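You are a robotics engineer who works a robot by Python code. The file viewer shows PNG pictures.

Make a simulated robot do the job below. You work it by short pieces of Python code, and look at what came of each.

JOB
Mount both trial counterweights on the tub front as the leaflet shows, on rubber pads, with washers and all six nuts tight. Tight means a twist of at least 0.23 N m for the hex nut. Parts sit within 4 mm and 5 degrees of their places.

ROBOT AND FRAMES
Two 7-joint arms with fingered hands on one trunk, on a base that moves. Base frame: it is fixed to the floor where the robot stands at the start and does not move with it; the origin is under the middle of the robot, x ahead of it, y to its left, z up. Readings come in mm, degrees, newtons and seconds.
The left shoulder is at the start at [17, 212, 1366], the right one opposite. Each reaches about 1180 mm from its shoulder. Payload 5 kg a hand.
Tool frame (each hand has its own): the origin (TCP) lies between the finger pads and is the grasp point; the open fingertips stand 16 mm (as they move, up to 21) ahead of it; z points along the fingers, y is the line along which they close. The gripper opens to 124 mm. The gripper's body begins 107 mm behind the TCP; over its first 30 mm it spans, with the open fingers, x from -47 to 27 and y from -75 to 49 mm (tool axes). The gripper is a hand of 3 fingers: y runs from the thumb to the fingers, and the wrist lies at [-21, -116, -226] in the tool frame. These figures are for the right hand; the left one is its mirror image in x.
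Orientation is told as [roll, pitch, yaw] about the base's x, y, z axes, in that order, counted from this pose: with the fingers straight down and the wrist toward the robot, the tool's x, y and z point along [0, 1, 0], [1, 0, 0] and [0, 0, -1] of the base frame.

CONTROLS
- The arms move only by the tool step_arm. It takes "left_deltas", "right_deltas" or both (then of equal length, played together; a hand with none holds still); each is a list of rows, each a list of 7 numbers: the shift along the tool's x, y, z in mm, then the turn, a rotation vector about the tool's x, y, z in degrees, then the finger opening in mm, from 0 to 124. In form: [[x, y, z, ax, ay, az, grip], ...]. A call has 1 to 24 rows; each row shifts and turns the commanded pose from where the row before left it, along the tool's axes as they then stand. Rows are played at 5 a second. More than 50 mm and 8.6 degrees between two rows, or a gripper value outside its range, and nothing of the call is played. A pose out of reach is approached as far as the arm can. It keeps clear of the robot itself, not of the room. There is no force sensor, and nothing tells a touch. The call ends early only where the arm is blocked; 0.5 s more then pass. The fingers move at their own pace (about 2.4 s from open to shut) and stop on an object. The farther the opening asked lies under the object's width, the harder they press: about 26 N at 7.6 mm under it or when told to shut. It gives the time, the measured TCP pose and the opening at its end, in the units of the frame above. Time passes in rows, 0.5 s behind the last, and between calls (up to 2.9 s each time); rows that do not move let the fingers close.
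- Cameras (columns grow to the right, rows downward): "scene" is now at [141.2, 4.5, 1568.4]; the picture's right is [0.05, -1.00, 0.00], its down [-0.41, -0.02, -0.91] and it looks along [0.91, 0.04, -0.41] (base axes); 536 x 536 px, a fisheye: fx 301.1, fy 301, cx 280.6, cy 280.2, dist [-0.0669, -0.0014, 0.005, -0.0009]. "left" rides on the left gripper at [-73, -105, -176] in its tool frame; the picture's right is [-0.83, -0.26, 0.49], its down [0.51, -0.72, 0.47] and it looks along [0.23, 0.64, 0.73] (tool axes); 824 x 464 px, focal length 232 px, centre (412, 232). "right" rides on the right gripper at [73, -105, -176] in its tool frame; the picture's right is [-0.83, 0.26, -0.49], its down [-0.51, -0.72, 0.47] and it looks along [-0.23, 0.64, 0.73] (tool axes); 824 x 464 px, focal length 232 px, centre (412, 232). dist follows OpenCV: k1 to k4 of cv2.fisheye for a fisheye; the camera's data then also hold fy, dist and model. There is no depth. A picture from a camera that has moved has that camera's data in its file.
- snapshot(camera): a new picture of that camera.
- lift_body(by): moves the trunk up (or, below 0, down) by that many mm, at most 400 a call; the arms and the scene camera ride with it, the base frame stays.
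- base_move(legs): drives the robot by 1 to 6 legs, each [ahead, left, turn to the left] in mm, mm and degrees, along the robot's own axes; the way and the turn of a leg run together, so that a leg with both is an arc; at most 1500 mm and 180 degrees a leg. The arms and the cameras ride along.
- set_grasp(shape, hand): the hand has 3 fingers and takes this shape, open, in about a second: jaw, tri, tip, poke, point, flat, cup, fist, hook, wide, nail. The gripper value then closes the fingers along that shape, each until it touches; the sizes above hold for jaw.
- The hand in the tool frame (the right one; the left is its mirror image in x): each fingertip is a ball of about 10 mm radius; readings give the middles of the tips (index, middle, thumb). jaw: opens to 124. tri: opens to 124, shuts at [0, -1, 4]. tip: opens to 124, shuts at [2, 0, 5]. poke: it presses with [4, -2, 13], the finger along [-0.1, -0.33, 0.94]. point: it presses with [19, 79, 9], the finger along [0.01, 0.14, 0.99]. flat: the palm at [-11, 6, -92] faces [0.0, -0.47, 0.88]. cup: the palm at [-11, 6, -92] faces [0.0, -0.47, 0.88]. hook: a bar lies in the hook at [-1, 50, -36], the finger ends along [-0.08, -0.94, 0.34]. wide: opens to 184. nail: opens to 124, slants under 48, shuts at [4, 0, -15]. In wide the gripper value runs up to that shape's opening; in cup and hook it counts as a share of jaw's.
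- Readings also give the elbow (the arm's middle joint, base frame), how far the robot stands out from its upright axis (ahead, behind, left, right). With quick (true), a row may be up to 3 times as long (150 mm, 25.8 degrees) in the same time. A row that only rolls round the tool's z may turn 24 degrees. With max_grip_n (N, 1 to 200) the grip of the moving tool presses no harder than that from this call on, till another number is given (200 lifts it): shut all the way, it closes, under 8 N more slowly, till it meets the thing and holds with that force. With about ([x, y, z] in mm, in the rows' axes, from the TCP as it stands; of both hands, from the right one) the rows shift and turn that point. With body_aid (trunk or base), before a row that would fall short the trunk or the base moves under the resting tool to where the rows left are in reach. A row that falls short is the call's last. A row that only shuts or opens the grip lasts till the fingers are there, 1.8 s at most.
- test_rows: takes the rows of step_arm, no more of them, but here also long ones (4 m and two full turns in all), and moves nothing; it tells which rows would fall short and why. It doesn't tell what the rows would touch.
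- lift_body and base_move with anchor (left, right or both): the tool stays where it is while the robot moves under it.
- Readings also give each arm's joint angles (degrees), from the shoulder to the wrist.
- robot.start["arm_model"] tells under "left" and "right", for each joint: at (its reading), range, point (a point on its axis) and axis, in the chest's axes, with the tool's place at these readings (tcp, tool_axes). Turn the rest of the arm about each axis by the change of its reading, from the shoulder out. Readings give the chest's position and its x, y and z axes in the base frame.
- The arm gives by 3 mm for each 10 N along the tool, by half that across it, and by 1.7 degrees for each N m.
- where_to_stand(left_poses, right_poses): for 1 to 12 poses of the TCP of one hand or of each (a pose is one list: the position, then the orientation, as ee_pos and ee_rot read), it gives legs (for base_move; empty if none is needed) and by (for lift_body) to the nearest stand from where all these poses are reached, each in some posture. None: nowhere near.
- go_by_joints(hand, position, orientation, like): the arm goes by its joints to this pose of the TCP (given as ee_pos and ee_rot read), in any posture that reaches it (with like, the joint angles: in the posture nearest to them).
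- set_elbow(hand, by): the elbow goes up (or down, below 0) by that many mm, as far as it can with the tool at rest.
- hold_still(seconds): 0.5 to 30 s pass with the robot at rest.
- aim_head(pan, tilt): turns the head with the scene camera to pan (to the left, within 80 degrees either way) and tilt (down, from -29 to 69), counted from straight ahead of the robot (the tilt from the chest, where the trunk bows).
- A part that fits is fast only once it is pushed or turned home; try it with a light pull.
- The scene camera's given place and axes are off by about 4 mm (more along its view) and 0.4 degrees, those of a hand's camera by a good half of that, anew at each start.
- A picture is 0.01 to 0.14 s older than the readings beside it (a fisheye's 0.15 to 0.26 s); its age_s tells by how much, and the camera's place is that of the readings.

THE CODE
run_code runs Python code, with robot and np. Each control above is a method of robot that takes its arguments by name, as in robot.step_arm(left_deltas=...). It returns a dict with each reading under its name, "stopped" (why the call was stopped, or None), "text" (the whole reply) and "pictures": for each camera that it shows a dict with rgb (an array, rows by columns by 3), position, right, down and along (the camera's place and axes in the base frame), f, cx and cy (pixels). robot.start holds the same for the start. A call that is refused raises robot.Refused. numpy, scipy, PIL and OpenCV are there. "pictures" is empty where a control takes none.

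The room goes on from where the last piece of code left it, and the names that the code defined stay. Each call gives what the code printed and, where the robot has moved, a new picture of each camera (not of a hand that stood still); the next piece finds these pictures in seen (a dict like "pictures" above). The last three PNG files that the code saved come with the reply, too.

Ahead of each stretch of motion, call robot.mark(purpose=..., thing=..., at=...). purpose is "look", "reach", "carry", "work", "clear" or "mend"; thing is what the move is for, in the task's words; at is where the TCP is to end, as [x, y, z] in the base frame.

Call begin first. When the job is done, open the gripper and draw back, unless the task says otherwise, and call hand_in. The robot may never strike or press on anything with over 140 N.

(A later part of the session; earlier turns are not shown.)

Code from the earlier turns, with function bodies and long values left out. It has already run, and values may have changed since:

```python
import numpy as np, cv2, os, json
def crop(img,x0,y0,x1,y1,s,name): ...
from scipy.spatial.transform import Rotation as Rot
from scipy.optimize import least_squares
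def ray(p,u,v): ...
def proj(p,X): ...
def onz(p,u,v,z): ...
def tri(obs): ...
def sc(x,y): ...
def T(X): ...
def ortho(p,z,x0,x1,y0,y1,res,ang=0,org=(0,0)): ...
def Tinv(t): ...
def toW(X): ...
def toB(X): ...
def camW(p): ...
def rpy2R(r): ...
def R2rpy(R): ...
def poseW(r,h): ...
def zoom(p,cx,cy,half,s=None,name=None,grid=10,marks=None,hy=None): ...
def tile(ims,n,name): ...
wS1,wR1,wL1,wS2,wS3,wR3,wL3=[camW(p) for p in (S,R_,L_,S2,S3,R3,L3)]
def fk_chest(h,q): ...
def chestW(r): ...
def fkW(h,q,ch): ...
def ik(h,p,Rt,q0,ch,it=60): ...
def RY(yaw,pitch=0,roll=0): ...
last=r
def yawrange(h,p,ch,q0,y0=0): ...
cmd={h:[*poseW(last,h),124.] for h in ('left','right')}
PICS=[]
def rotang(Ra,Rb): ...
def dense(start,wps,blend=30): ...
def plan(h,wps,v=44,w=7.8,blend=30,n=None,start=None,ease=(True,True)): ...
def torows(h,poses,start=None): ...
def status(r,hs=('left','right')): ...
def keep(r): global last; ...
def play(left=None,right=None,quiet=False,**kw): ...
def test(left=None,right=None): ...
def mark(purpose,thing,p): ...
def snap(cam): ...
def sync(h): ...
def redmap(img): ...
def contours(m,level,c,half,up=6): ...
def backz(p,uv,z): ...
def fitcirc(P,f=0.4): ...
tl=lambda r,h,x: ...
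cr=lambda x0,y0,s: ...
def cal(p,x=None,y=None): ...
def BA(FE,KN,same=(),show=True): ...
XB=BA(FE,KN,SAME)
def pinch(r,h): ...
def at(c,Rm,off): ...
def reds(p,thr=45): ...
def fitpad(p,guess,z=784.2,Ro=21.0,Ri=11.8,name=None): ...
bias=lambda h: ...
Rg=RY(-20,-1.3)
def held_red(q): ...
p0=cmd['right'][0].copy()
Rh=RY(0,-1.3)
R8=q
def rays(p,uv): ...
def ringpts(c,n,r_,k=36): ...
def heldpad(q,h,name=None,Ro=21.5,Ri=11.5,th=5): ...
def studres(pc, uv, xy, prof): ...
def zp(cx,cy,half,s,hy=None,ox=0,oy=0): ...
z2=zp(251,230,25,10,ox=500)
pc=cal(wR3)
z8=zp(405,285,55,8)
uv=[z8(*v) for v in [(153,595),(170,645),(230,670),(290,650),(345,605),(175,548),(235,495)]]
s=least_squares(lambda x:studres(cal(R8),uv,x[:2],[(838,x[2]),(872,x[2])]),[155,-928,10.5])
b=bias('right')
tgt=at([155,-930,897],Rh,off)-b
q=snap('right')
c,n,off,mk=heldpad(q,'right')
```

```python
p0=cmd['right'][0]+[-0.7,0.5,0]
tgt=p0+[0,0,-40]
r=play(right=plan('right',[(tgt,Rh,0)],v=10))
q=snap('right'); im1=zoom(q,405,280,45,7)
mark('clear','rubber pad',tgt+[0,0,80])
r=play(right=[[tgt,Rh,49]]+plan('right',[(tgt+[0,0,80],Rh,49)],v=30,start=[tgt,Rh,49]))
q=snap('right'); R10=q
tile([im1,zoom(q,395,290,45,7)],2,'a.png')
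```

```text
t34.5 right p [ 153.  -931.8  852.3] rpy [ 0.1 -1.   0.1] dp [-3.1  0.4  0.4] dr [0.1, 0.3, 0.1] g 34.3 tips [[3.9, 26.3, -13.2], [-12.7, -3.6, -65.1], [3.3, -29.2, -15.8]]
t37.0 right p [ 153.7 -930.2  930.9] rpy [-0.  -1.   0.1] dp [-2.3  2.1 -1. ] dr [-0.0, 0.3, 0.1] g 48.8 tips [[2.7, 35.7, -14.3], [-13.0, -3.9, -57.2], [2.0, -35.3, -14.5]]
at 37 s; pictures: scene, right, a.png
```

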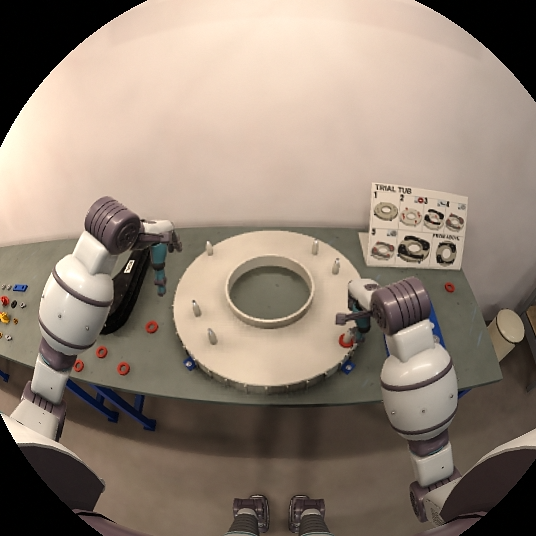

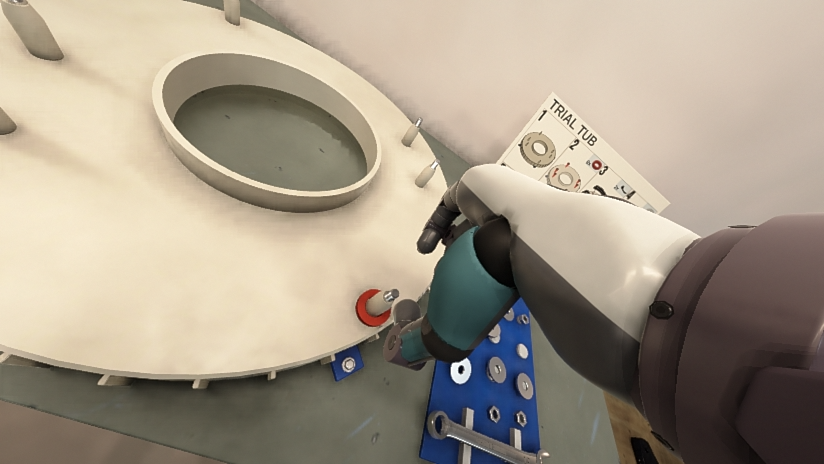

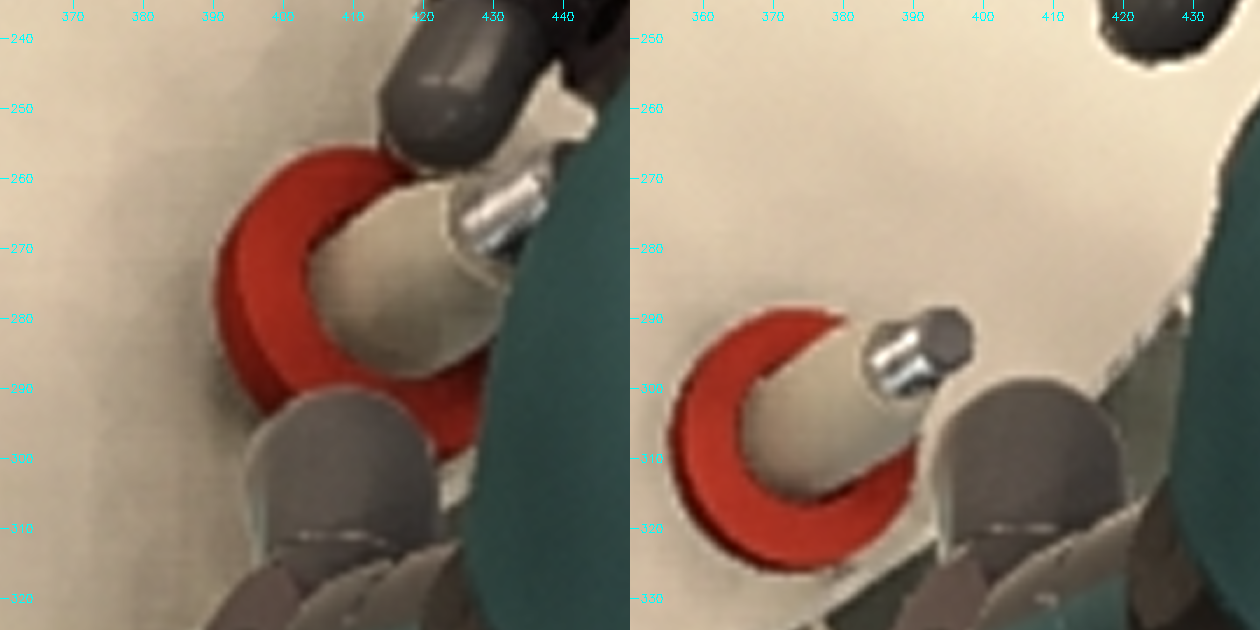

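```python
NOFF={'right':np.array([2.5,-0.2,-14.5]),'left':np.array([-2.5,-0.2,-14.5])}
BIAS={'right':np.array([-2.4,0.6,-0.6]),'left':np.zeros(3)}
def pad_approach(h,xy,yaw,via=()):
    Rg=RY(yaw,-1.0); tgt=at([*xy,806],Rg,NOFF[h])-BIAS[h]
    mark('reach','rubber pad',at([*xy,790],Rg,NOFF[h]))
    path=plan(h,[*via,(tgt+[0,0,95],Rg,49),(tgt,Rg,49)],v=40,blend=70)
    r=play(**{h:path}); q=snap(h)
    c,qq=fitpad(q,xy,Ro=21.4,Ri=11.7,name='a.png'); print('pad',c,qq,'pinch',pinch(r,h))
    return c,qq,Rg
def pad_grip(h,c,Rg):
    b=0.5*(bias(h)+BIAS[h])
    tgt=at([*c,789.0],Rg,NOFF[h])-b
    r=play(**{h:plan(h,[(tgt,Rg,49)],v=8)+[[tgt,Rg,0]]},max_grip_n=6); print(pinch(r,h))
    return r
c,qq,Rg=pad_approach('right',XB['pad5'][:2],-35)
```

```text
t40.9 right p [  391.6 -1386.4   791.7] rpy [  0.1  -0.8 -34.8] dp [-4.   1.4 -0.4] dr [0.2, 0.11, 0.2] g 48.8 tips [[2.7, 35.7, -14.3], [-13.0, -3.9, -57.2], [2.0, -35.3, -14.5]]
pad [  395.8 -1386.8] 0.662269129287599 pinch (array([  422.3, -1404.4,   806.5]), array([  363.6, -1364.5,   805.7]))
at 41 s; pictures: scene, right, a.png
```

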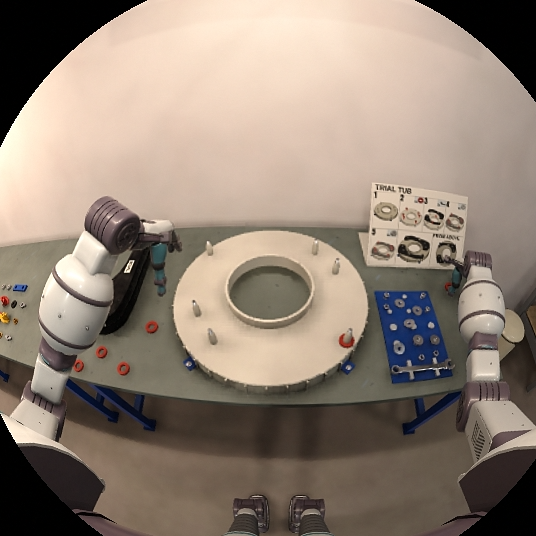

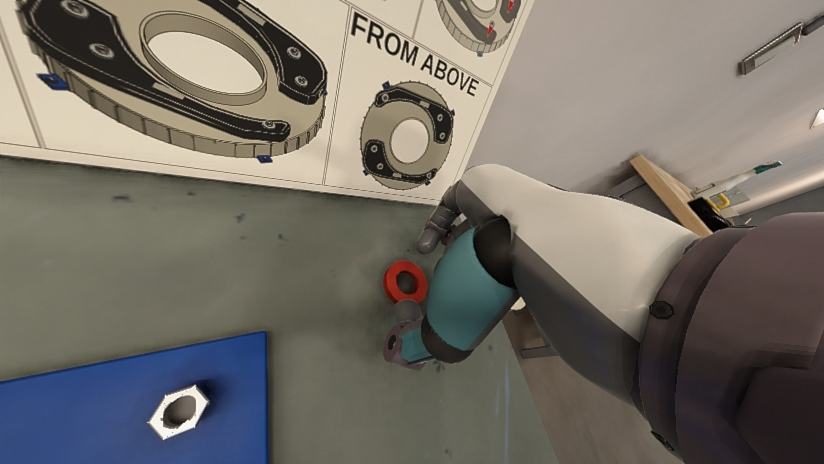

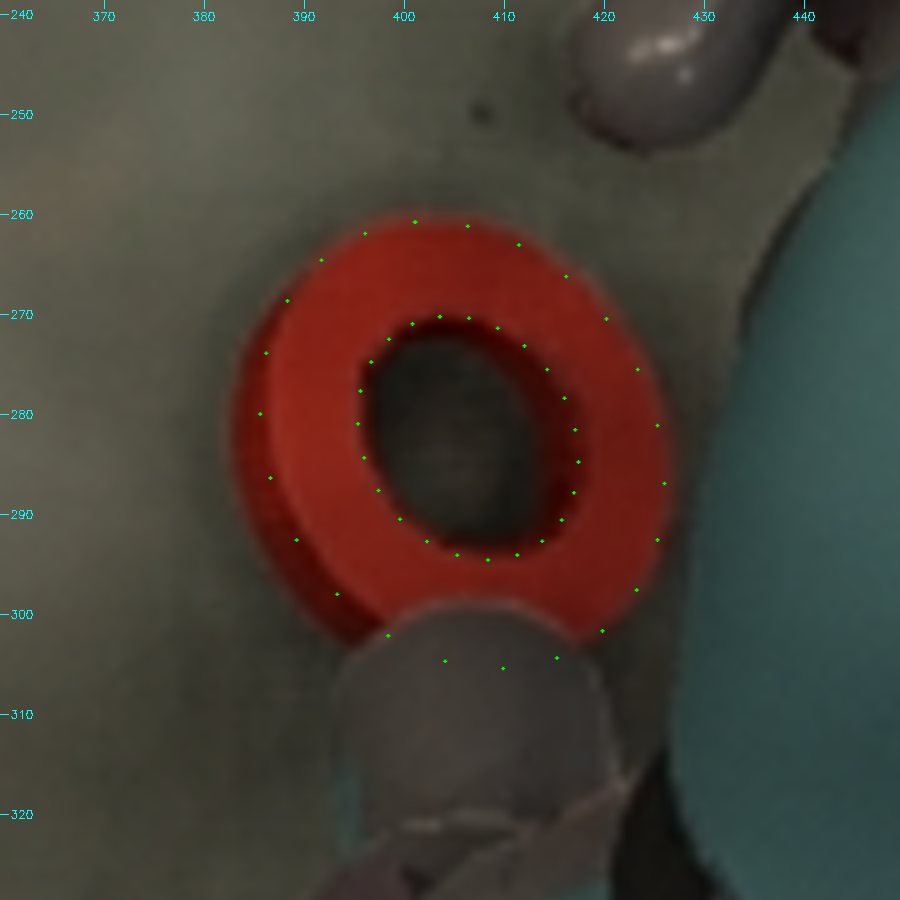

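```python
STUD={k:XB[k][:2].copy() for k in ('BL','FL2','FL1','BR1','BR2')}; STUD['FR']=np.array([154.2,-930.5])
def pad_carry(h,stud,yaw,via=None):
    p0,Rg=cmd[h][0].copy(),cmd[h][1]
    Rh=RY(yaw,-1.0); o=np.array([2.0 if h=='right' else -2.0,0.3,-7.5])
    tgt=at([*STUD[stud],915],Rh,o)-BIAS[h]
    mark('carry','rubber pad',at([*STUD[stud],858],Rh,o))
    r=play(**{h:[[p0+[0,0,z],Rg,0] for z in (4,12,20,28)]},quiet=True)
    q=snap(h); n=held_red(q); print('red',n,r[h+'_grip_width'])
    assert n>500 and r[h+'_grip_width']>28
    d=tgt-p0; d[2]=0; u=d/np.linalg.norm(d)
    mid=lambda t:Rg@Rot.from_rotvec(Rot.from_matrix(Rg.T@Rh).as_rotvec()*t).as_matrix()
    wps=via or [(p0+u*15+[0,0,950-p0[2]],mid(.2),0)]
    r=play(**{h:plan(h,[*wps,(tgt+[0,0,28]-u*15,Rh,0),(tgt,Rh,0)],v=42,blend=60,ease=(False,True))})
    q=snap(h); c,n,off,mk=heldpad(q,h); print('held',c,n*57.3,off)
    zoom(q,412,285,45,10,'a.png',marks=np.vstack([mk,proj(cal(q),ringpts(np.array([*STUD[stud],899.6]),np.array([0,0,1.]),5,12))]))
    return q,c
pad_grip('right',[395.3,-1386.0],Rg)
R11,c=pad_carry('right','BR2',0)
```

```text
t42.7 right p [  395.9 -1389.7   775.8] rpy [  0.2  -0.9 -34.8] dp [-1.5 -0.4  0.8] dr [0.22, -0.03, 0.2] g 37.4 tips [[3.8, 26.7, -14.7], [-13.0, -3.9, -57.2], [2.5, -29.1, -15.7]]
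(array([  419.8, -1401.7,   790.9]), array([  373.2, -1370.9,   791. ]))
red 930 32.1
t47.6 right p [ 407.3 -927.8  909.3] rpy [ 0.1 -1.  -0.1] dp [-3.  -0.8  1.2] dr [0.1, -0.0, -0.1] g 32.2 tips [[3.0, 25.7, -14.4], [-13.4, -2.5, -70.7], [3.3, -28.3, -15.9]]
held [ 408.3 -923.   916.3] [-0.   0.9 57.3] [ 4.8  1.1 -7. ]
at 48 s; pictures: scene, right, a.png
```

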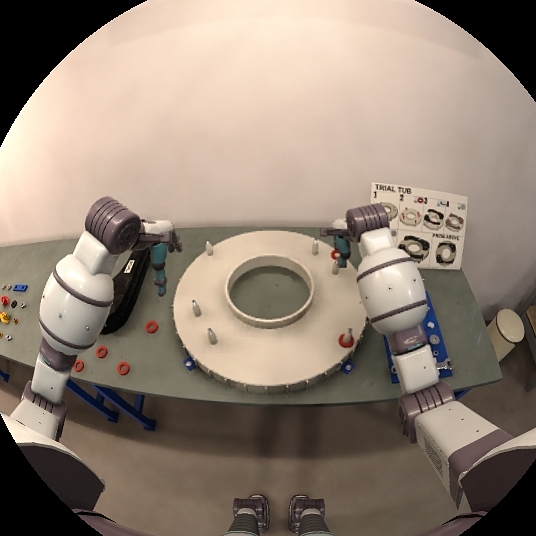

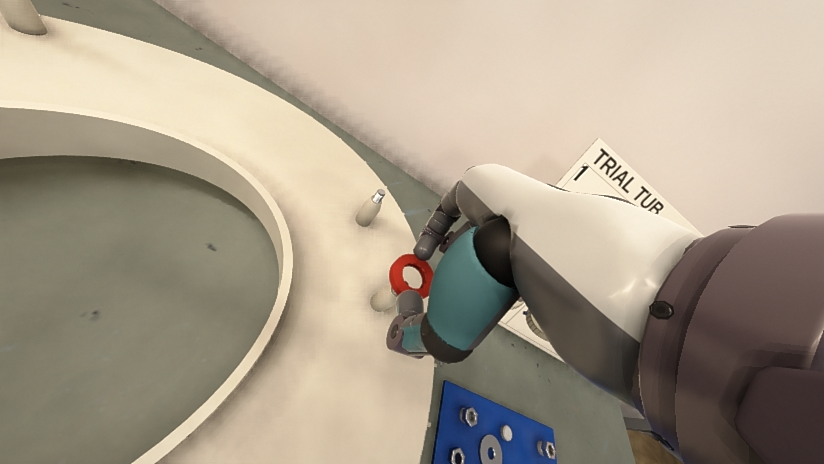

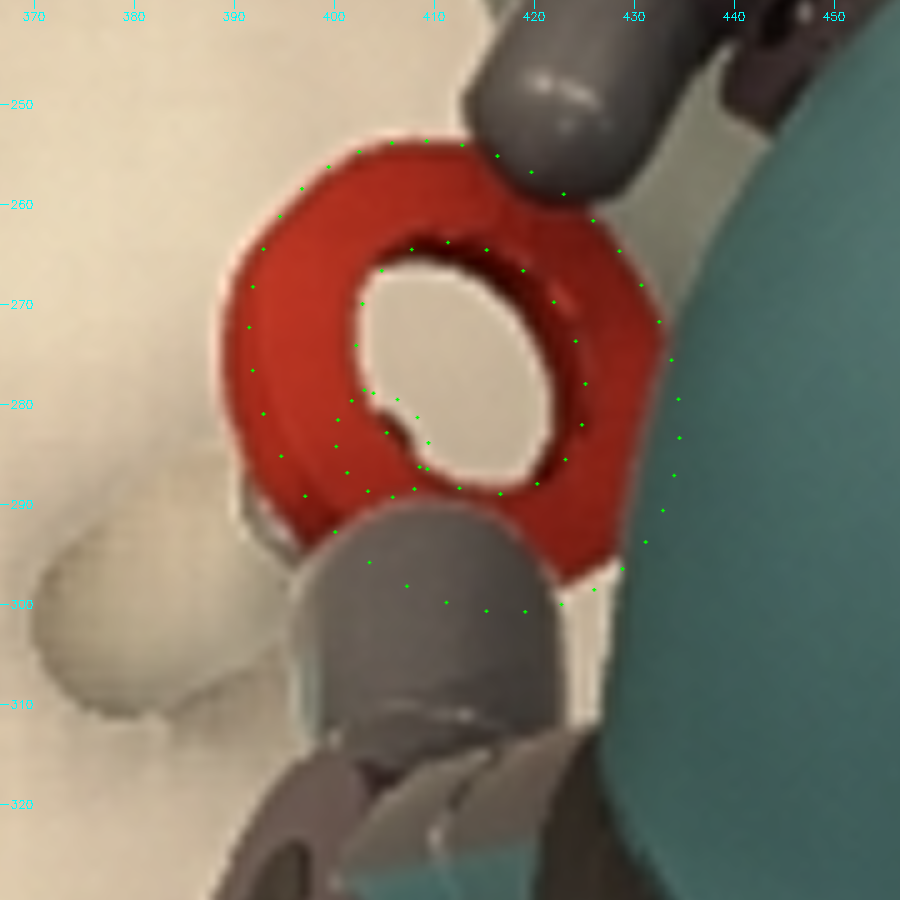

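```python
def pad_drop(h,d,after=None):
    p0,Rh=cmd[h][0]+[*d,0],cmd[h][1]
    tgt=p0+[0,0,-55]
    r=play(**{h:plan(h,[(p0+[0,0,-10],Rh,0),(tgt,Rh,0)],v=11,blend=4)+[[tgt,Rh,49]]})
    q=snap(h); im1=zoom(q,412,280,45,7)
    mark('clear','rubber pad',tgt+[0,0,75] if after is None else after[-1][0])
    r=play(**{h:plan(h,[(tgt+[0,0,75],Rh,49)] if after is None else [(tgt+[0,0,110],Rh,49),*after],v=30 if after is None else 40,blend=45)})
    q=snap(h)
    tile([im1,zoom(q,412,290,65,5)],2,'a.png')
    return q
q=pad_drop('right',[-0.7,-0.7],after=[(np.array([250,-1080,990.]),RY(0,-1),49)])
s=snap('scene'); zoom(s,330,300,60,8,'b.png')
```

```text
t50.4 right p [ 407.3 -928.   852.9] rpy [ 0.2 -1.  -0.1] dp [-2.4 -0.3 -0.2] dr [0.2, -0.0, -0.1] g 49.0 tips [[3.3, 35.3, -14.7], [-13.2, -4.2, -59.3], [3.0, -35.6, -16.6]]
t52.9 right p [  248.8 -1081.1   989.9] rpy [ 0.2 -1.1 -0.1] dp [-1.2 -1.1 -0.1] dr [0.2, -0.1, -0.1] g 48.8 tips [[3.3, 35.3, -14.7], [-13.0, -4.1, -56.7], [3.1, -34.2, -15.4]]
at 53 s; pictures: scene, right, a.png, b.png
```

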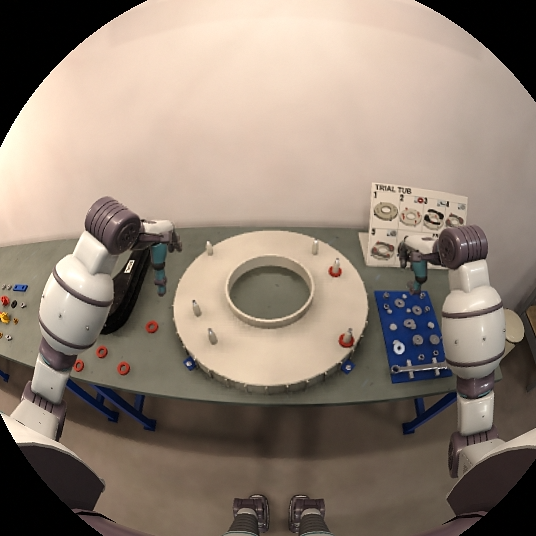

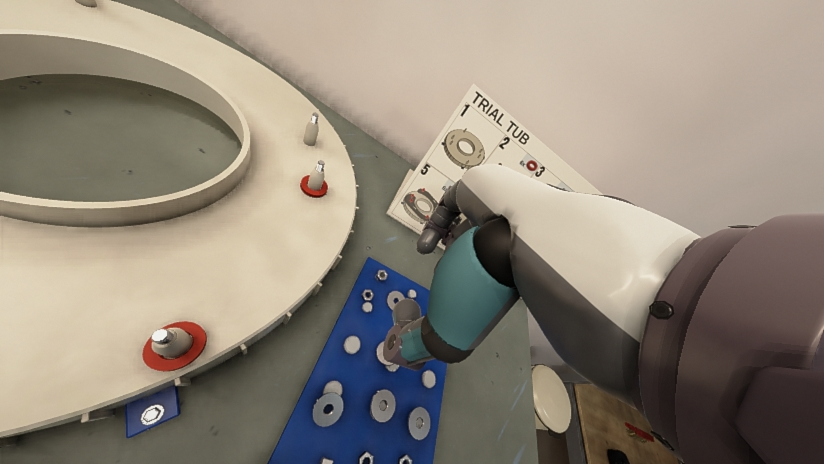

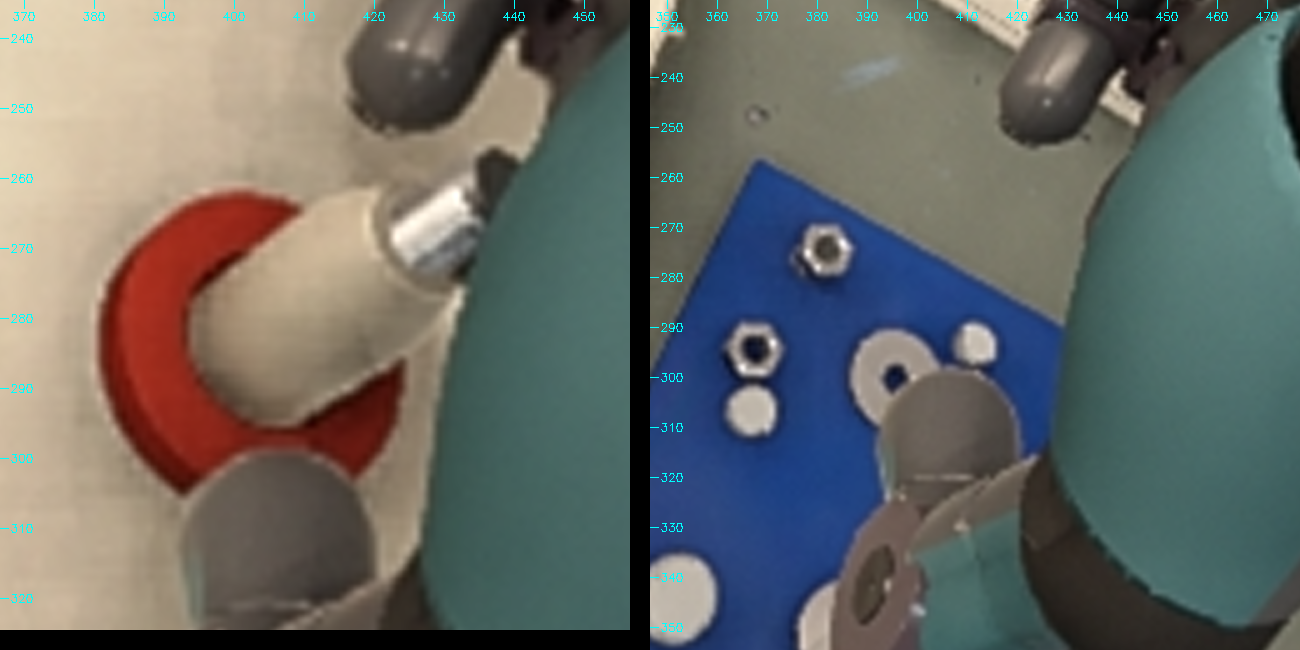

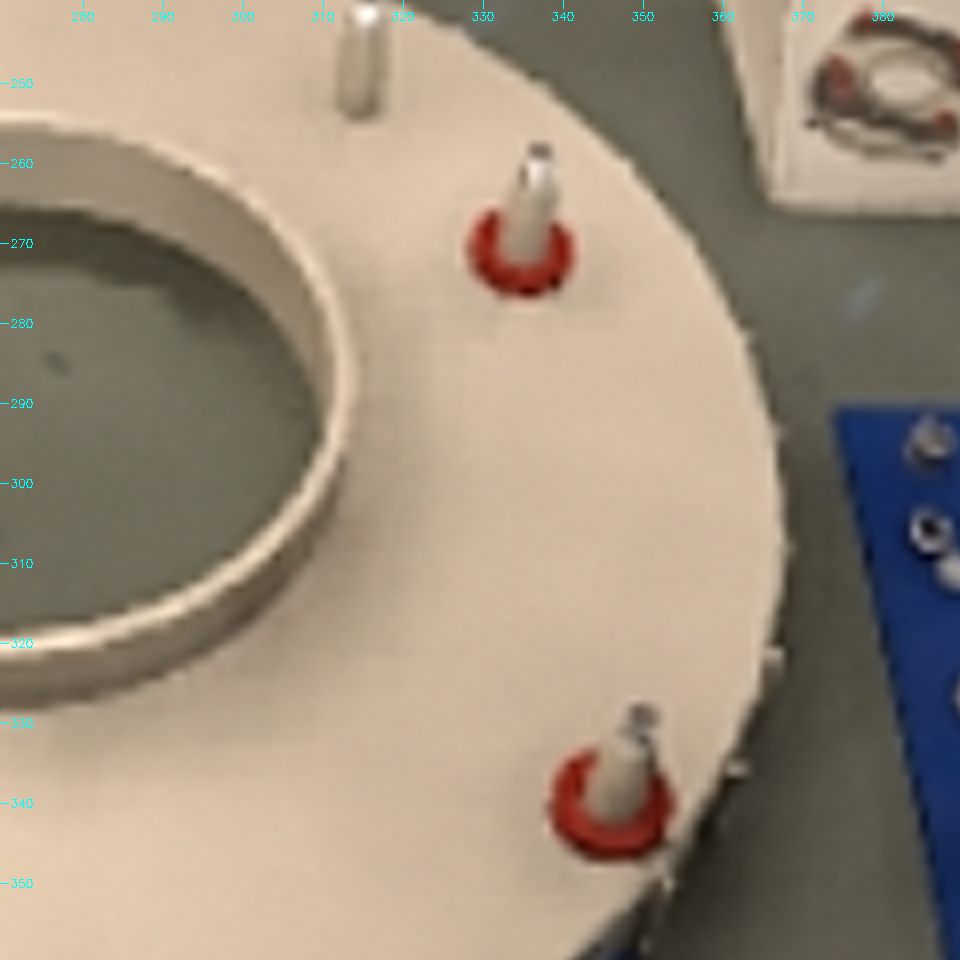

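```python
mark('reach','rubber pad',[*XB['pad4'][:2],776])
r=robot.set_grasp(shape='nail',hand='left'); keep(r); status(r,['left'])
BIAS['left']=bias('left')
cmd['left'][2]=49
c,qq,Rg=pad_approach('left',XB['pad4'][:2],0)
L12=PICS[-1]
zoom(L12,405,280,60,8,'b.png',marks=[proj(cal(L12),x) for x in pinch(last,'left')])
```

```text
t53.8 left p [ 232.6 -481.4 1036.1] rpy [0.  0.  0.5] dp [ 0.  -1.3  0.1] dr [0.0, -0.1, -0.0] g 116.3 tips [[0.0, 70.2, 2.0], [12.9, -3.1, -51.4], [0.2, -72.4, 2.3]]
t56.5 left p [ 217.9 -345.5  790.8] rpy [ 0.  -1.1  0.2] dp [ 0.5  0.5 -0.6] dr [0.0, -0.1, 0.2] g 49.4 tips [[-3.3, 33.4, -14.6], [13.9, -4.1, -57.6], [-3.1, -35.2, -16.0]]
pad [ 217.  -347.3] 0.6438356164383562 pinch (array([ 251. , -348.7,  806. ]), array([ 182.4, -348.7,  806.1]))
at 56 s; pictures: scene, left, a.png, b.png
```

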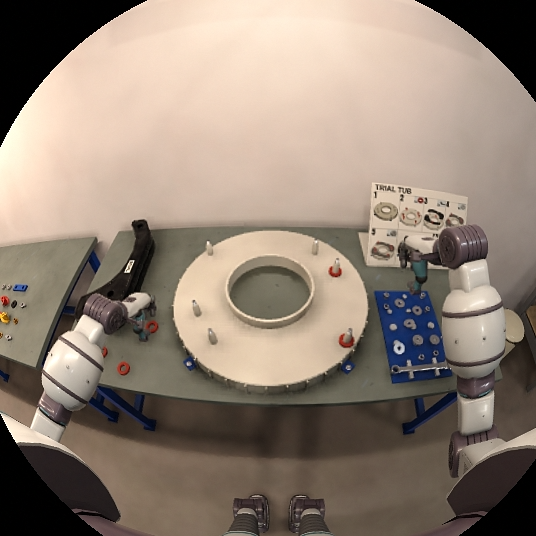

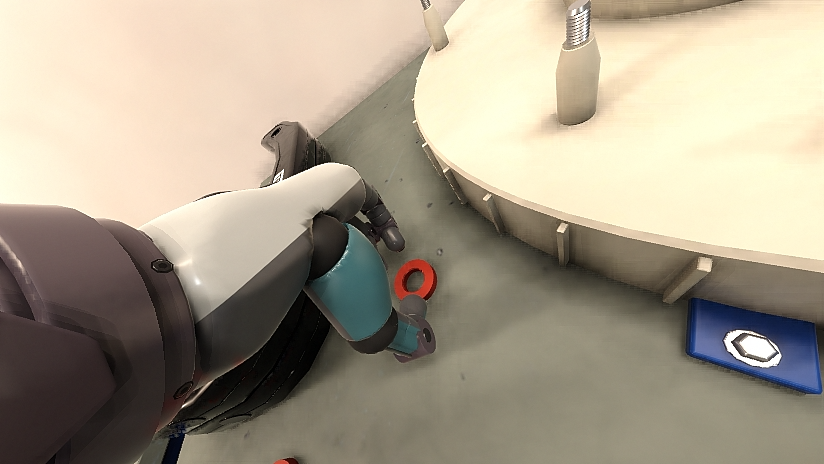

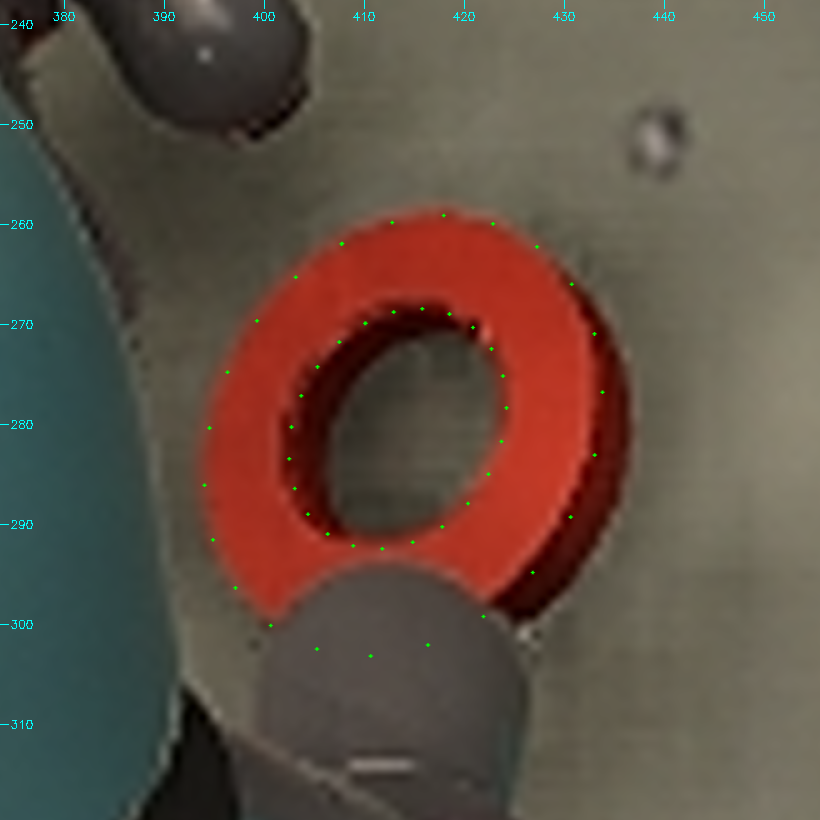

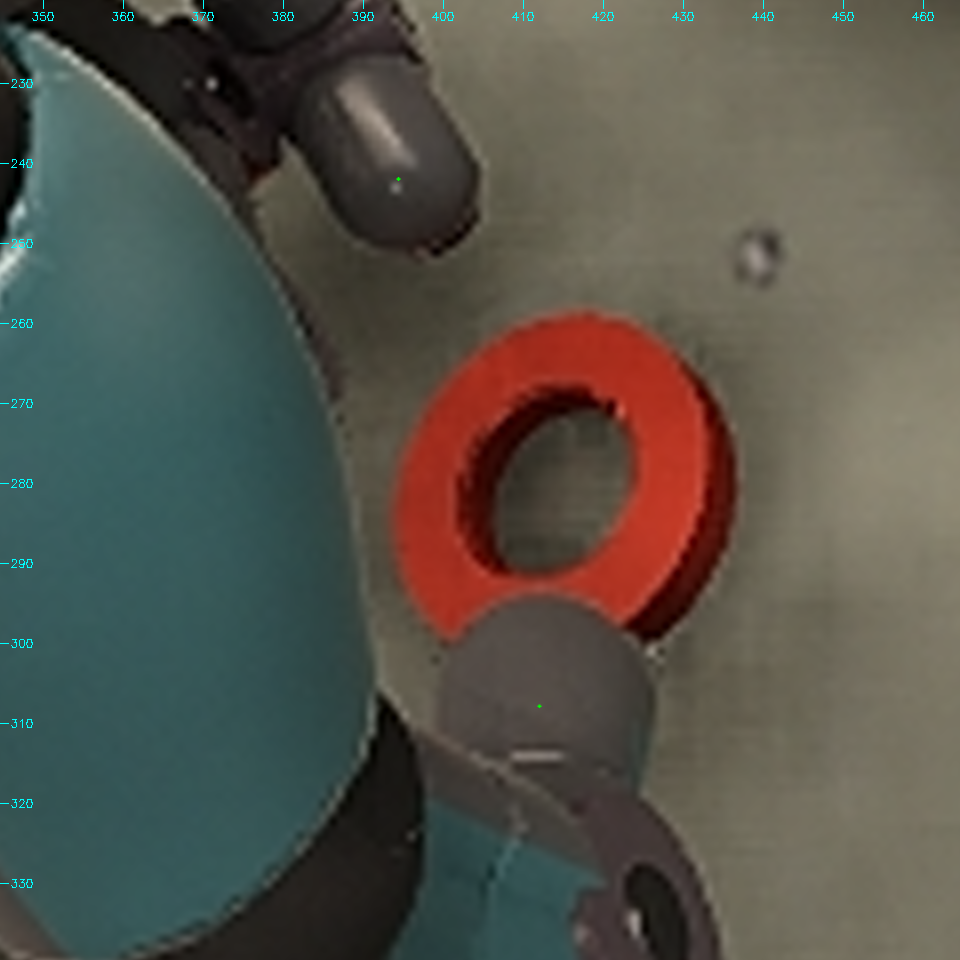

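```python
fitpad.__defaults__=(786,21.4,11.7,None)
NOFF['left']=np.array([-3.2,-0.8,-15.0])
c,qq=fitpad(L12,c); print(c,qq)
def pad_grip(h,c,Rg,N=5):
    b=0.5*(bias(h)+BIAS[h])
    tgt=at([*c,789.0],Rg,NOFF[h])-b
    r=play(**{h:plan(h,[(tgt,Rg,49)],v=8)+[[tgt,Rg,0]]},max_grip_n=N); print(pinch(r,h))
    return r
pad_grip('left',c,Rg)
L13,c=pad_carry('left','BR1',-25)
```

```text
[ 216.  -347.8] 0.6054794520547945
t58.2 left p [ 215.9 -345.9  775.5] rpy [ 0.  -1.2  0.3] dp [-0.8 -1.7  1.2] dr [0.0, -0.2, 0.3] g 37.9 tips [[-4.8, 26.5, -14.7], [13.9, -4.1, -57.6], [-2.5, -30.4, -15.7]]
(array([ 242.1, -350.6,  790.8]), array([ 185.2, -348.6,  790.6]))
red 982 33.8
t63.5 left p [ 498.9 -862.6  908.5] rpy [  0.   -1.2 -24.8] dp [ 0.2 -1.7  1.1] dr [-0.08, -0.18, 0.2] g 33.8 tips [[-4.4, 26.8, -14.5], [13.3, -4.1, -68.2], [-3.2, -28.1, -15.3]]
held [ 498.4 -865.   915.6] [ 0.6  0.4 57.3] [-2.5  0.7 -7.1]
at 63 s; pictures: scene, left, a.png
```

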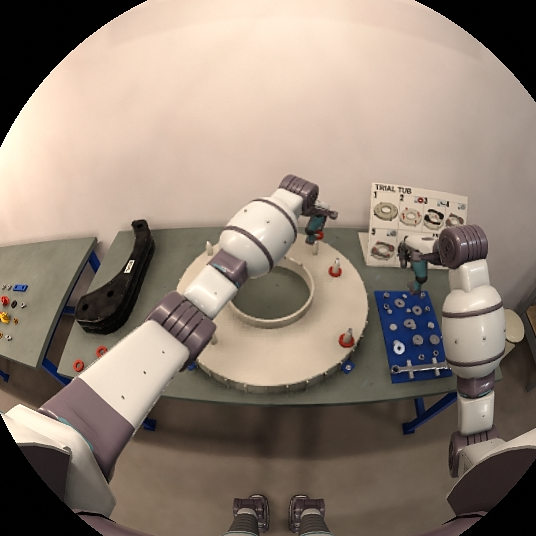

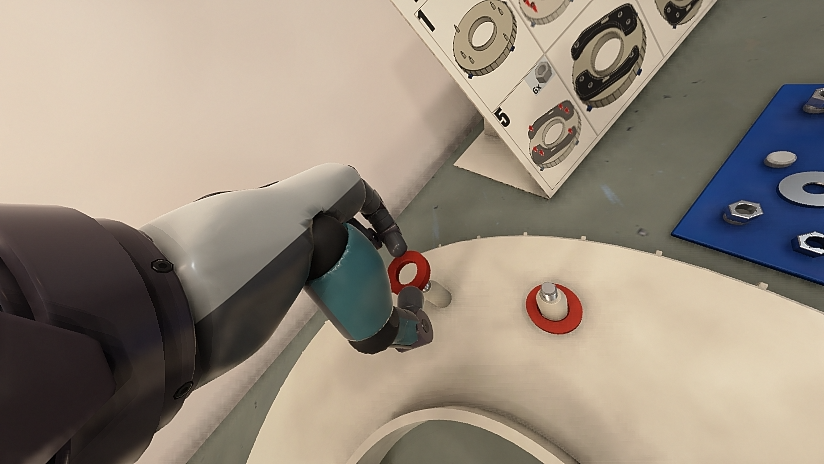

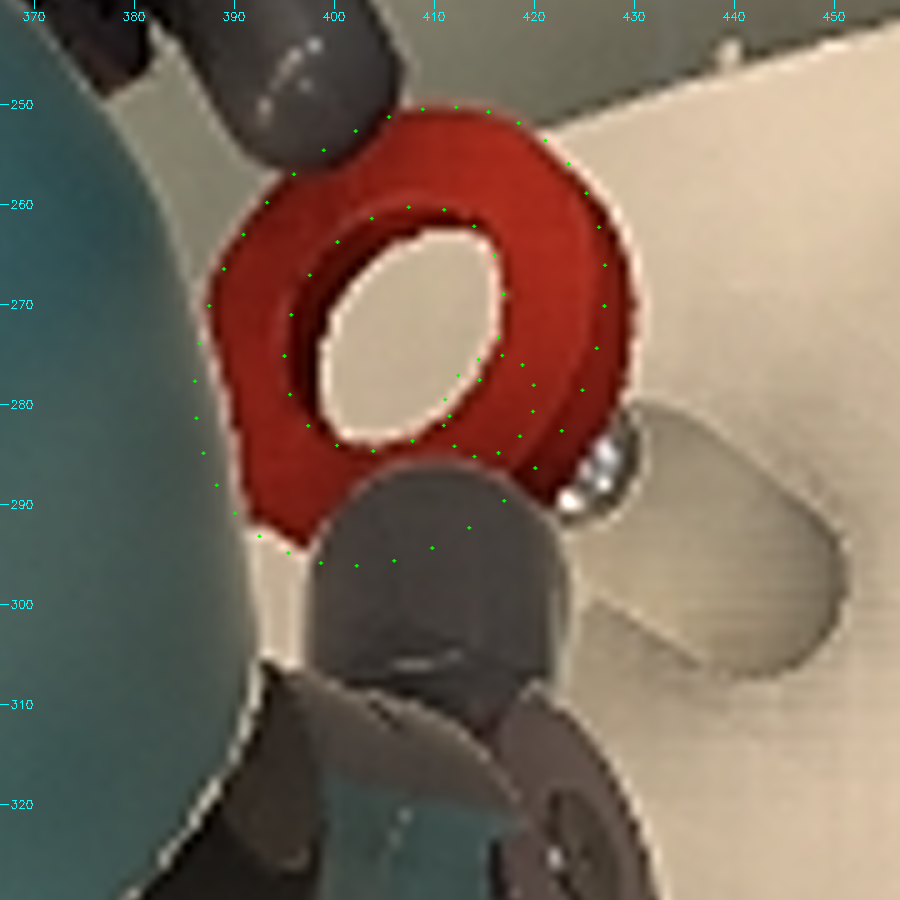

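```python
zz=zp(412,285,45,10)
def footfit(q,px,xy0,z=838):
    uv=[zz(*v) for v in px]
    s=least_squares(lambda x:studres(cal(q),uv,x[:2],[(z,10.3),(872,10.3)]),xy0); print('foot',s.x,s.fun); return s.x
f=footfit(L13,[(848,580),(830,640),(760,680),(690,660),(620,620),(815,510),(740,450)],STUD['BR1'])
print(onz(cal(L13),548.5,287.5,899.6),STUD['BR2'])
d=np.clip(f-c[:2],-4,4); print(d)
q=pad_drop('left',d)
```

```text
foot [ 496.6 -864.7] [ 0.  -0.1 -0.2  0.5  0.7  0.5  0.6]
[ 407.3 -925.   899.6] [ 408.1 -924.5]
[-1.8  0.3]
t66.2 left p [ 496.4 -861.3  852.1] rpy [  0.   -1.3 -24.8] dp [-0.5 -0.8 -0.3] dr [-0.13, -0.27, 0.2] g 48.8 tips [[-2.5, 34.2, -13.4], [13.0, -4.2, -57.4], [-2.0, -35.7, -14.6]]
t67.7 left p [ 495.9 -862.5  926.6] rpy [  0.   -1.3 -24.8] dp [-1.  -1.9 -0.8] dr [-0.13, -0.27, 0.2] g 48.8 tips [[-2.5, 34.2, -13.4], [13.2, -3.7, -57.3], [-2.0, -35.7, -14.6]]
at 68 s; pictures: scene, left, a.png
```

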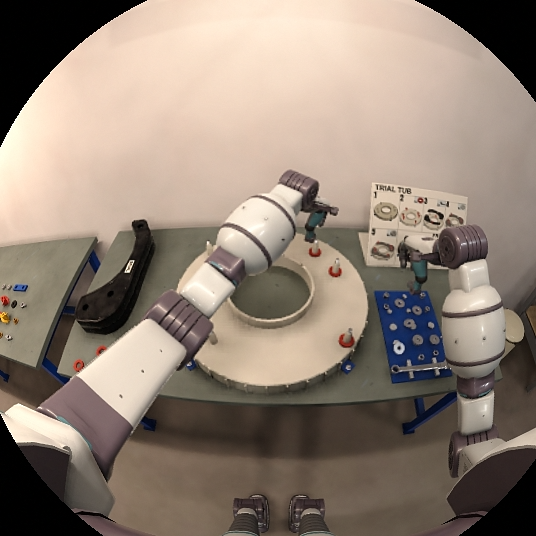

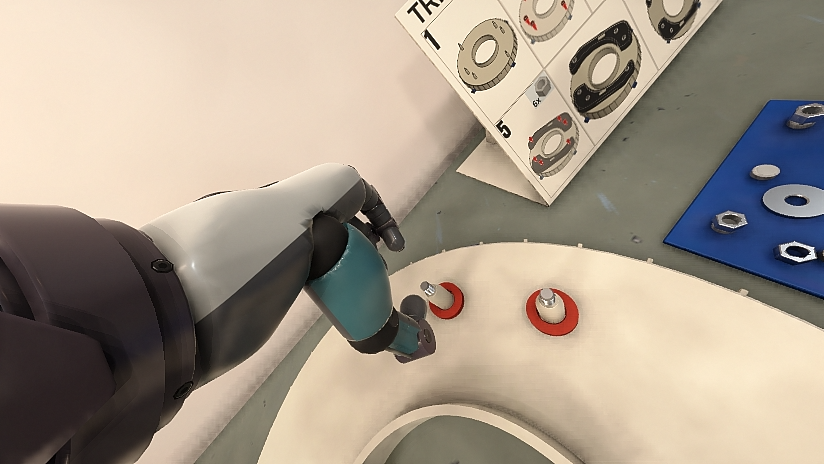

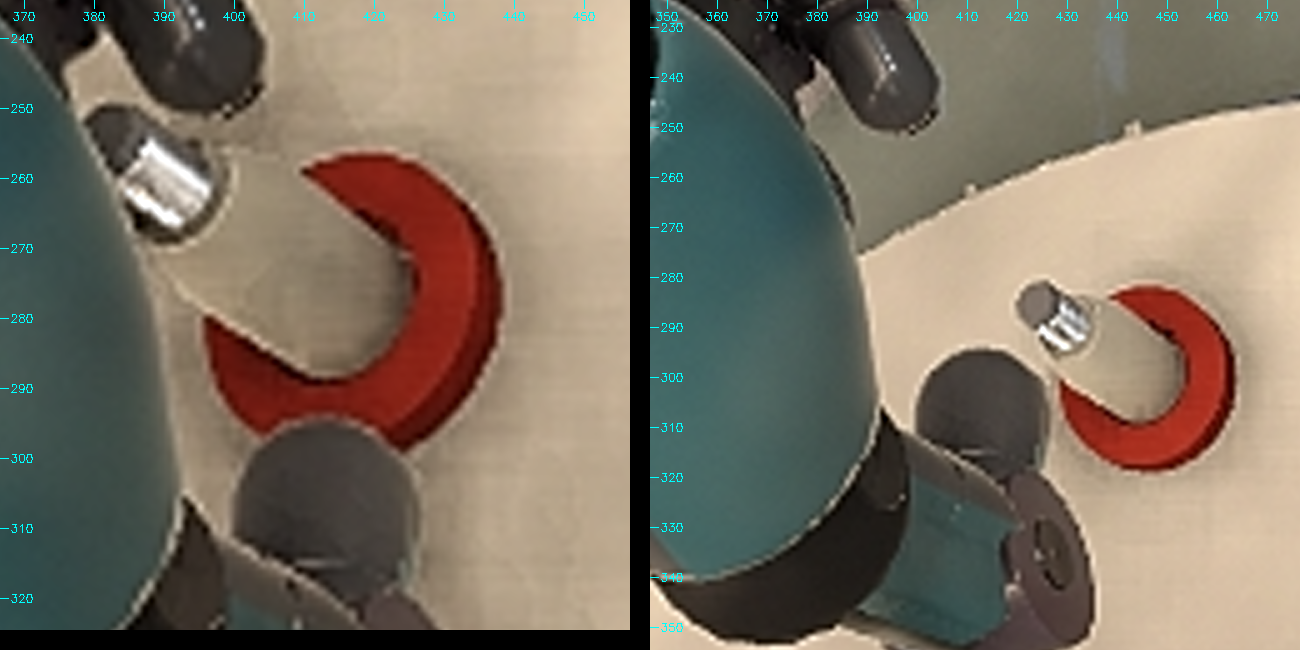

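```python
L14=PICS[-1]; S14=snap('scene')
BIAS['left']=np.array([-0.3,-1.0,-0.3])
c,qq,Rg=pad_approach('left',XB['pad3'][:2]+[-0.5,1],10,via=[(np.array([430,-780,955.]),RY(-20,-1),49),(np.array([120,-380,955.]),RY(5,-1),49)])
L15=PICS[-1]
if qq>0.45 and np.linalg.norm(c-XB['pad3'][:2])<6:
    pad_grip('left',c,Rg)
    L16,c=pad_carry('left','BL',5)
```

```text
t72.7 left p [  61.9 -283.7  791.5] rpy [-0.3 -1.1 10. ] dp [ 1.2 -1.6  0.2] dr [-0.28, -0.15, -0.01] g 48.8 tips [[-2.5, 34.2, -13.4], [13.2, -3.7, -57.3], [-2.0, -35.7, -14.6]]
pad [  59.4 -286.9] 0.6311239193083573 pinch (array([  95.7, -280.2,  805.6]), array([  26.8, -291.8,  805.4]))
t74.4 left p [  60.3 -285.   775.3] rpy [-0.3 -1.1 10. ] dp [ 0.9 -2.7  1.2] dr [-0.28, -0.15, -0.01] g 38.8 tips [[-4.3, 28.7, -14.8], [13.2, -3.7, -57.3], [-3.4, -30.2, -16.6]]
(array([  89. , -284.2,  790.7]), array([  30.9, -293.5,  791.3]))
red 848 32.8
t79.3 left p [ 488.8 -508.8  907.8] rpy [-0.3 -1.   5.3] dp [-0.3 -2.1  0. ] dr [-0.3, -0.03, 0.29] g 32.8 tips [[-3.8, 26.1, -14.6], [12.7, -4.3, -68.5], [-2.9, -28.4, -15.9]]
held [ 487.8 -509.1  915.3] [-0.2  2.  57.3] [-0.2 -0.9 -7.5]
at 79 s; pictures: scene, left, a.png
```

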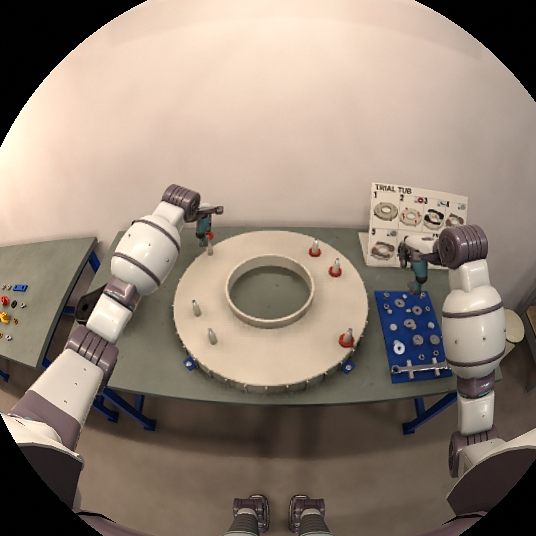

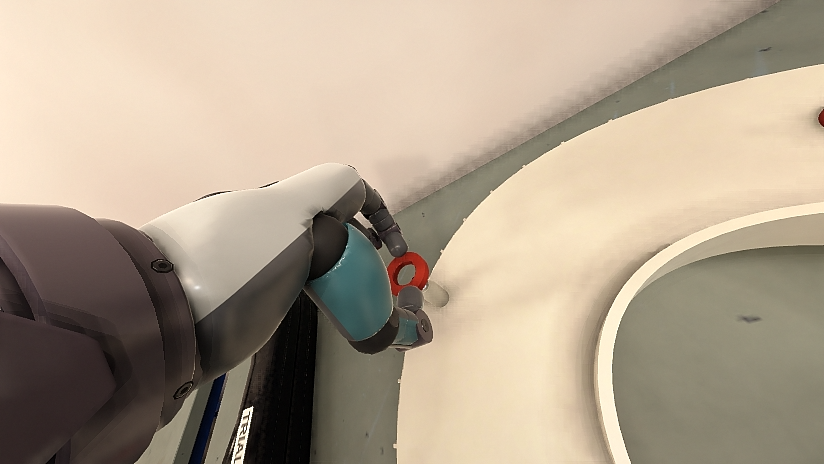

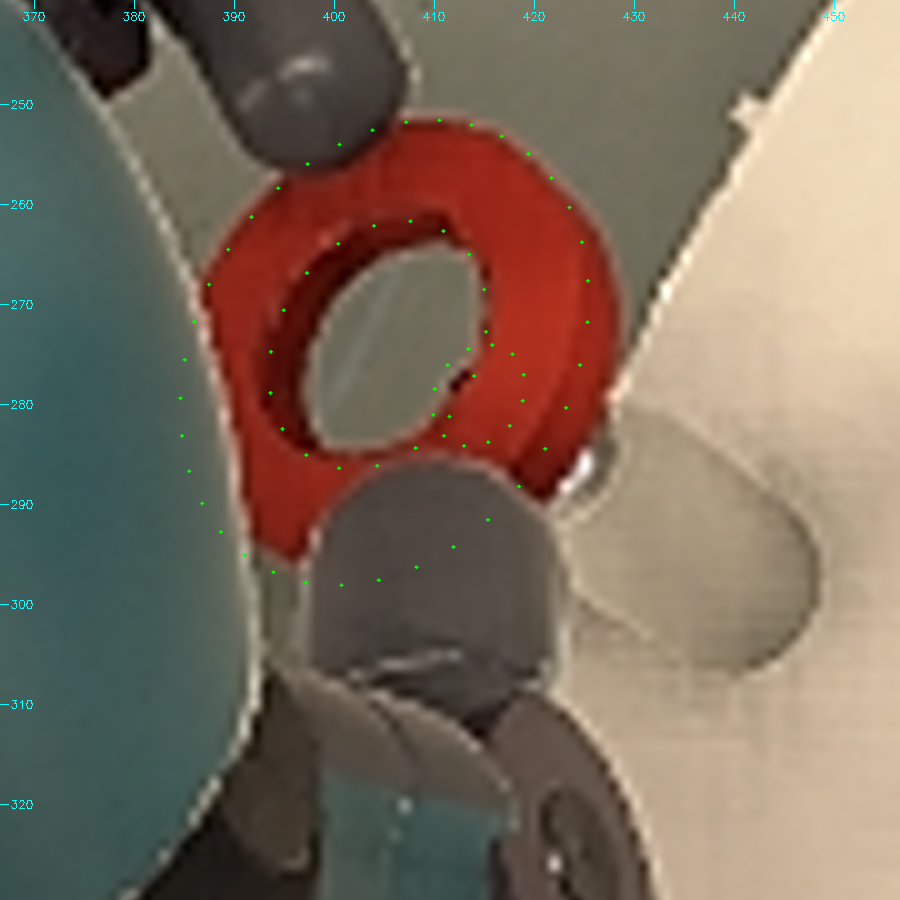

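```python
f=footfit(L16,[(820,575),(805,635),(740,676),(640,632),(795,510),(720,447)],STUD['BL'])
d=np.clip(f-c[:2],-4,4); print(d)
q=pad_drop('left',d); L17=q
def orth(p,z,x0,x1,y0,y1,res,step=50,marks=None):
    im=ortho(cal(p),z,x0,x1,y0,y1,res).copy()
    for x in np.arange(np.ceil(x0/step)*step,x1,step):
        Y=int((x1-x)/res); cv2.line(im,(0,Y),(10,Y),(0,255,255),1); cv2.putText(im,str(int(x)),(12,Y+4),0,0.38,(0,255,255),1)
    for y in np.arange(np.ceil(y0/step)*step,y1,step):
        X=int((y1-y)/res); cv2.line(im,(X,0),(X,10),(0,255,255),1); cv2.putText(im,str(int(y)),(X-15,22),0,0.38,(0,255,255),1)
    if marks is not None:
        for m in marks: cv2.circle(im,(int(round((y1-m[1])/res*4)),int(round((x1-m[0])/res*4))),5,(0,255,0),-1,cv2.LINE_AA,2)
    return im
gam=lambda im,g=0.55:(255*(im/255.)**g).astype(np.uint8)
tile([gam(orth(p,858,100,720,-300,0,0.7)) for p in (wR1,wL1,S14)],3,'b.png')
```

```text
foot [ 488.8 -509.4] [-0.4  0.1  0.2  0.1  0.1  0.4]
[ 1.  -0.4]
t82.2 left p [ 490.1 -508.7  853.7] rpy [-0.4 -1.1  5.2] dp [-0.1 -1.6  0.9] dr [-0.39, -0.14, 0.19] g 48.6 tips [[-3.3, 35.0, -13.9], [12.8, -5.1, -54.8], [-2.5, -35.3, -16.2]]
t83.6 left p [ 487.7 -508.5  929. ] rpy [-0.4 -1.   5.2] dp [-2.4 -1.4  1.2] dr [-0.4, -0.04, 0.19] g 48.6 tips [[-3.3, 35.0, -13.9], [13.5, -5.1, -55.6], [-2.5, -35.3, -16.2]]
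at 84 s; pictures: scene, left, a.png, b.png
```

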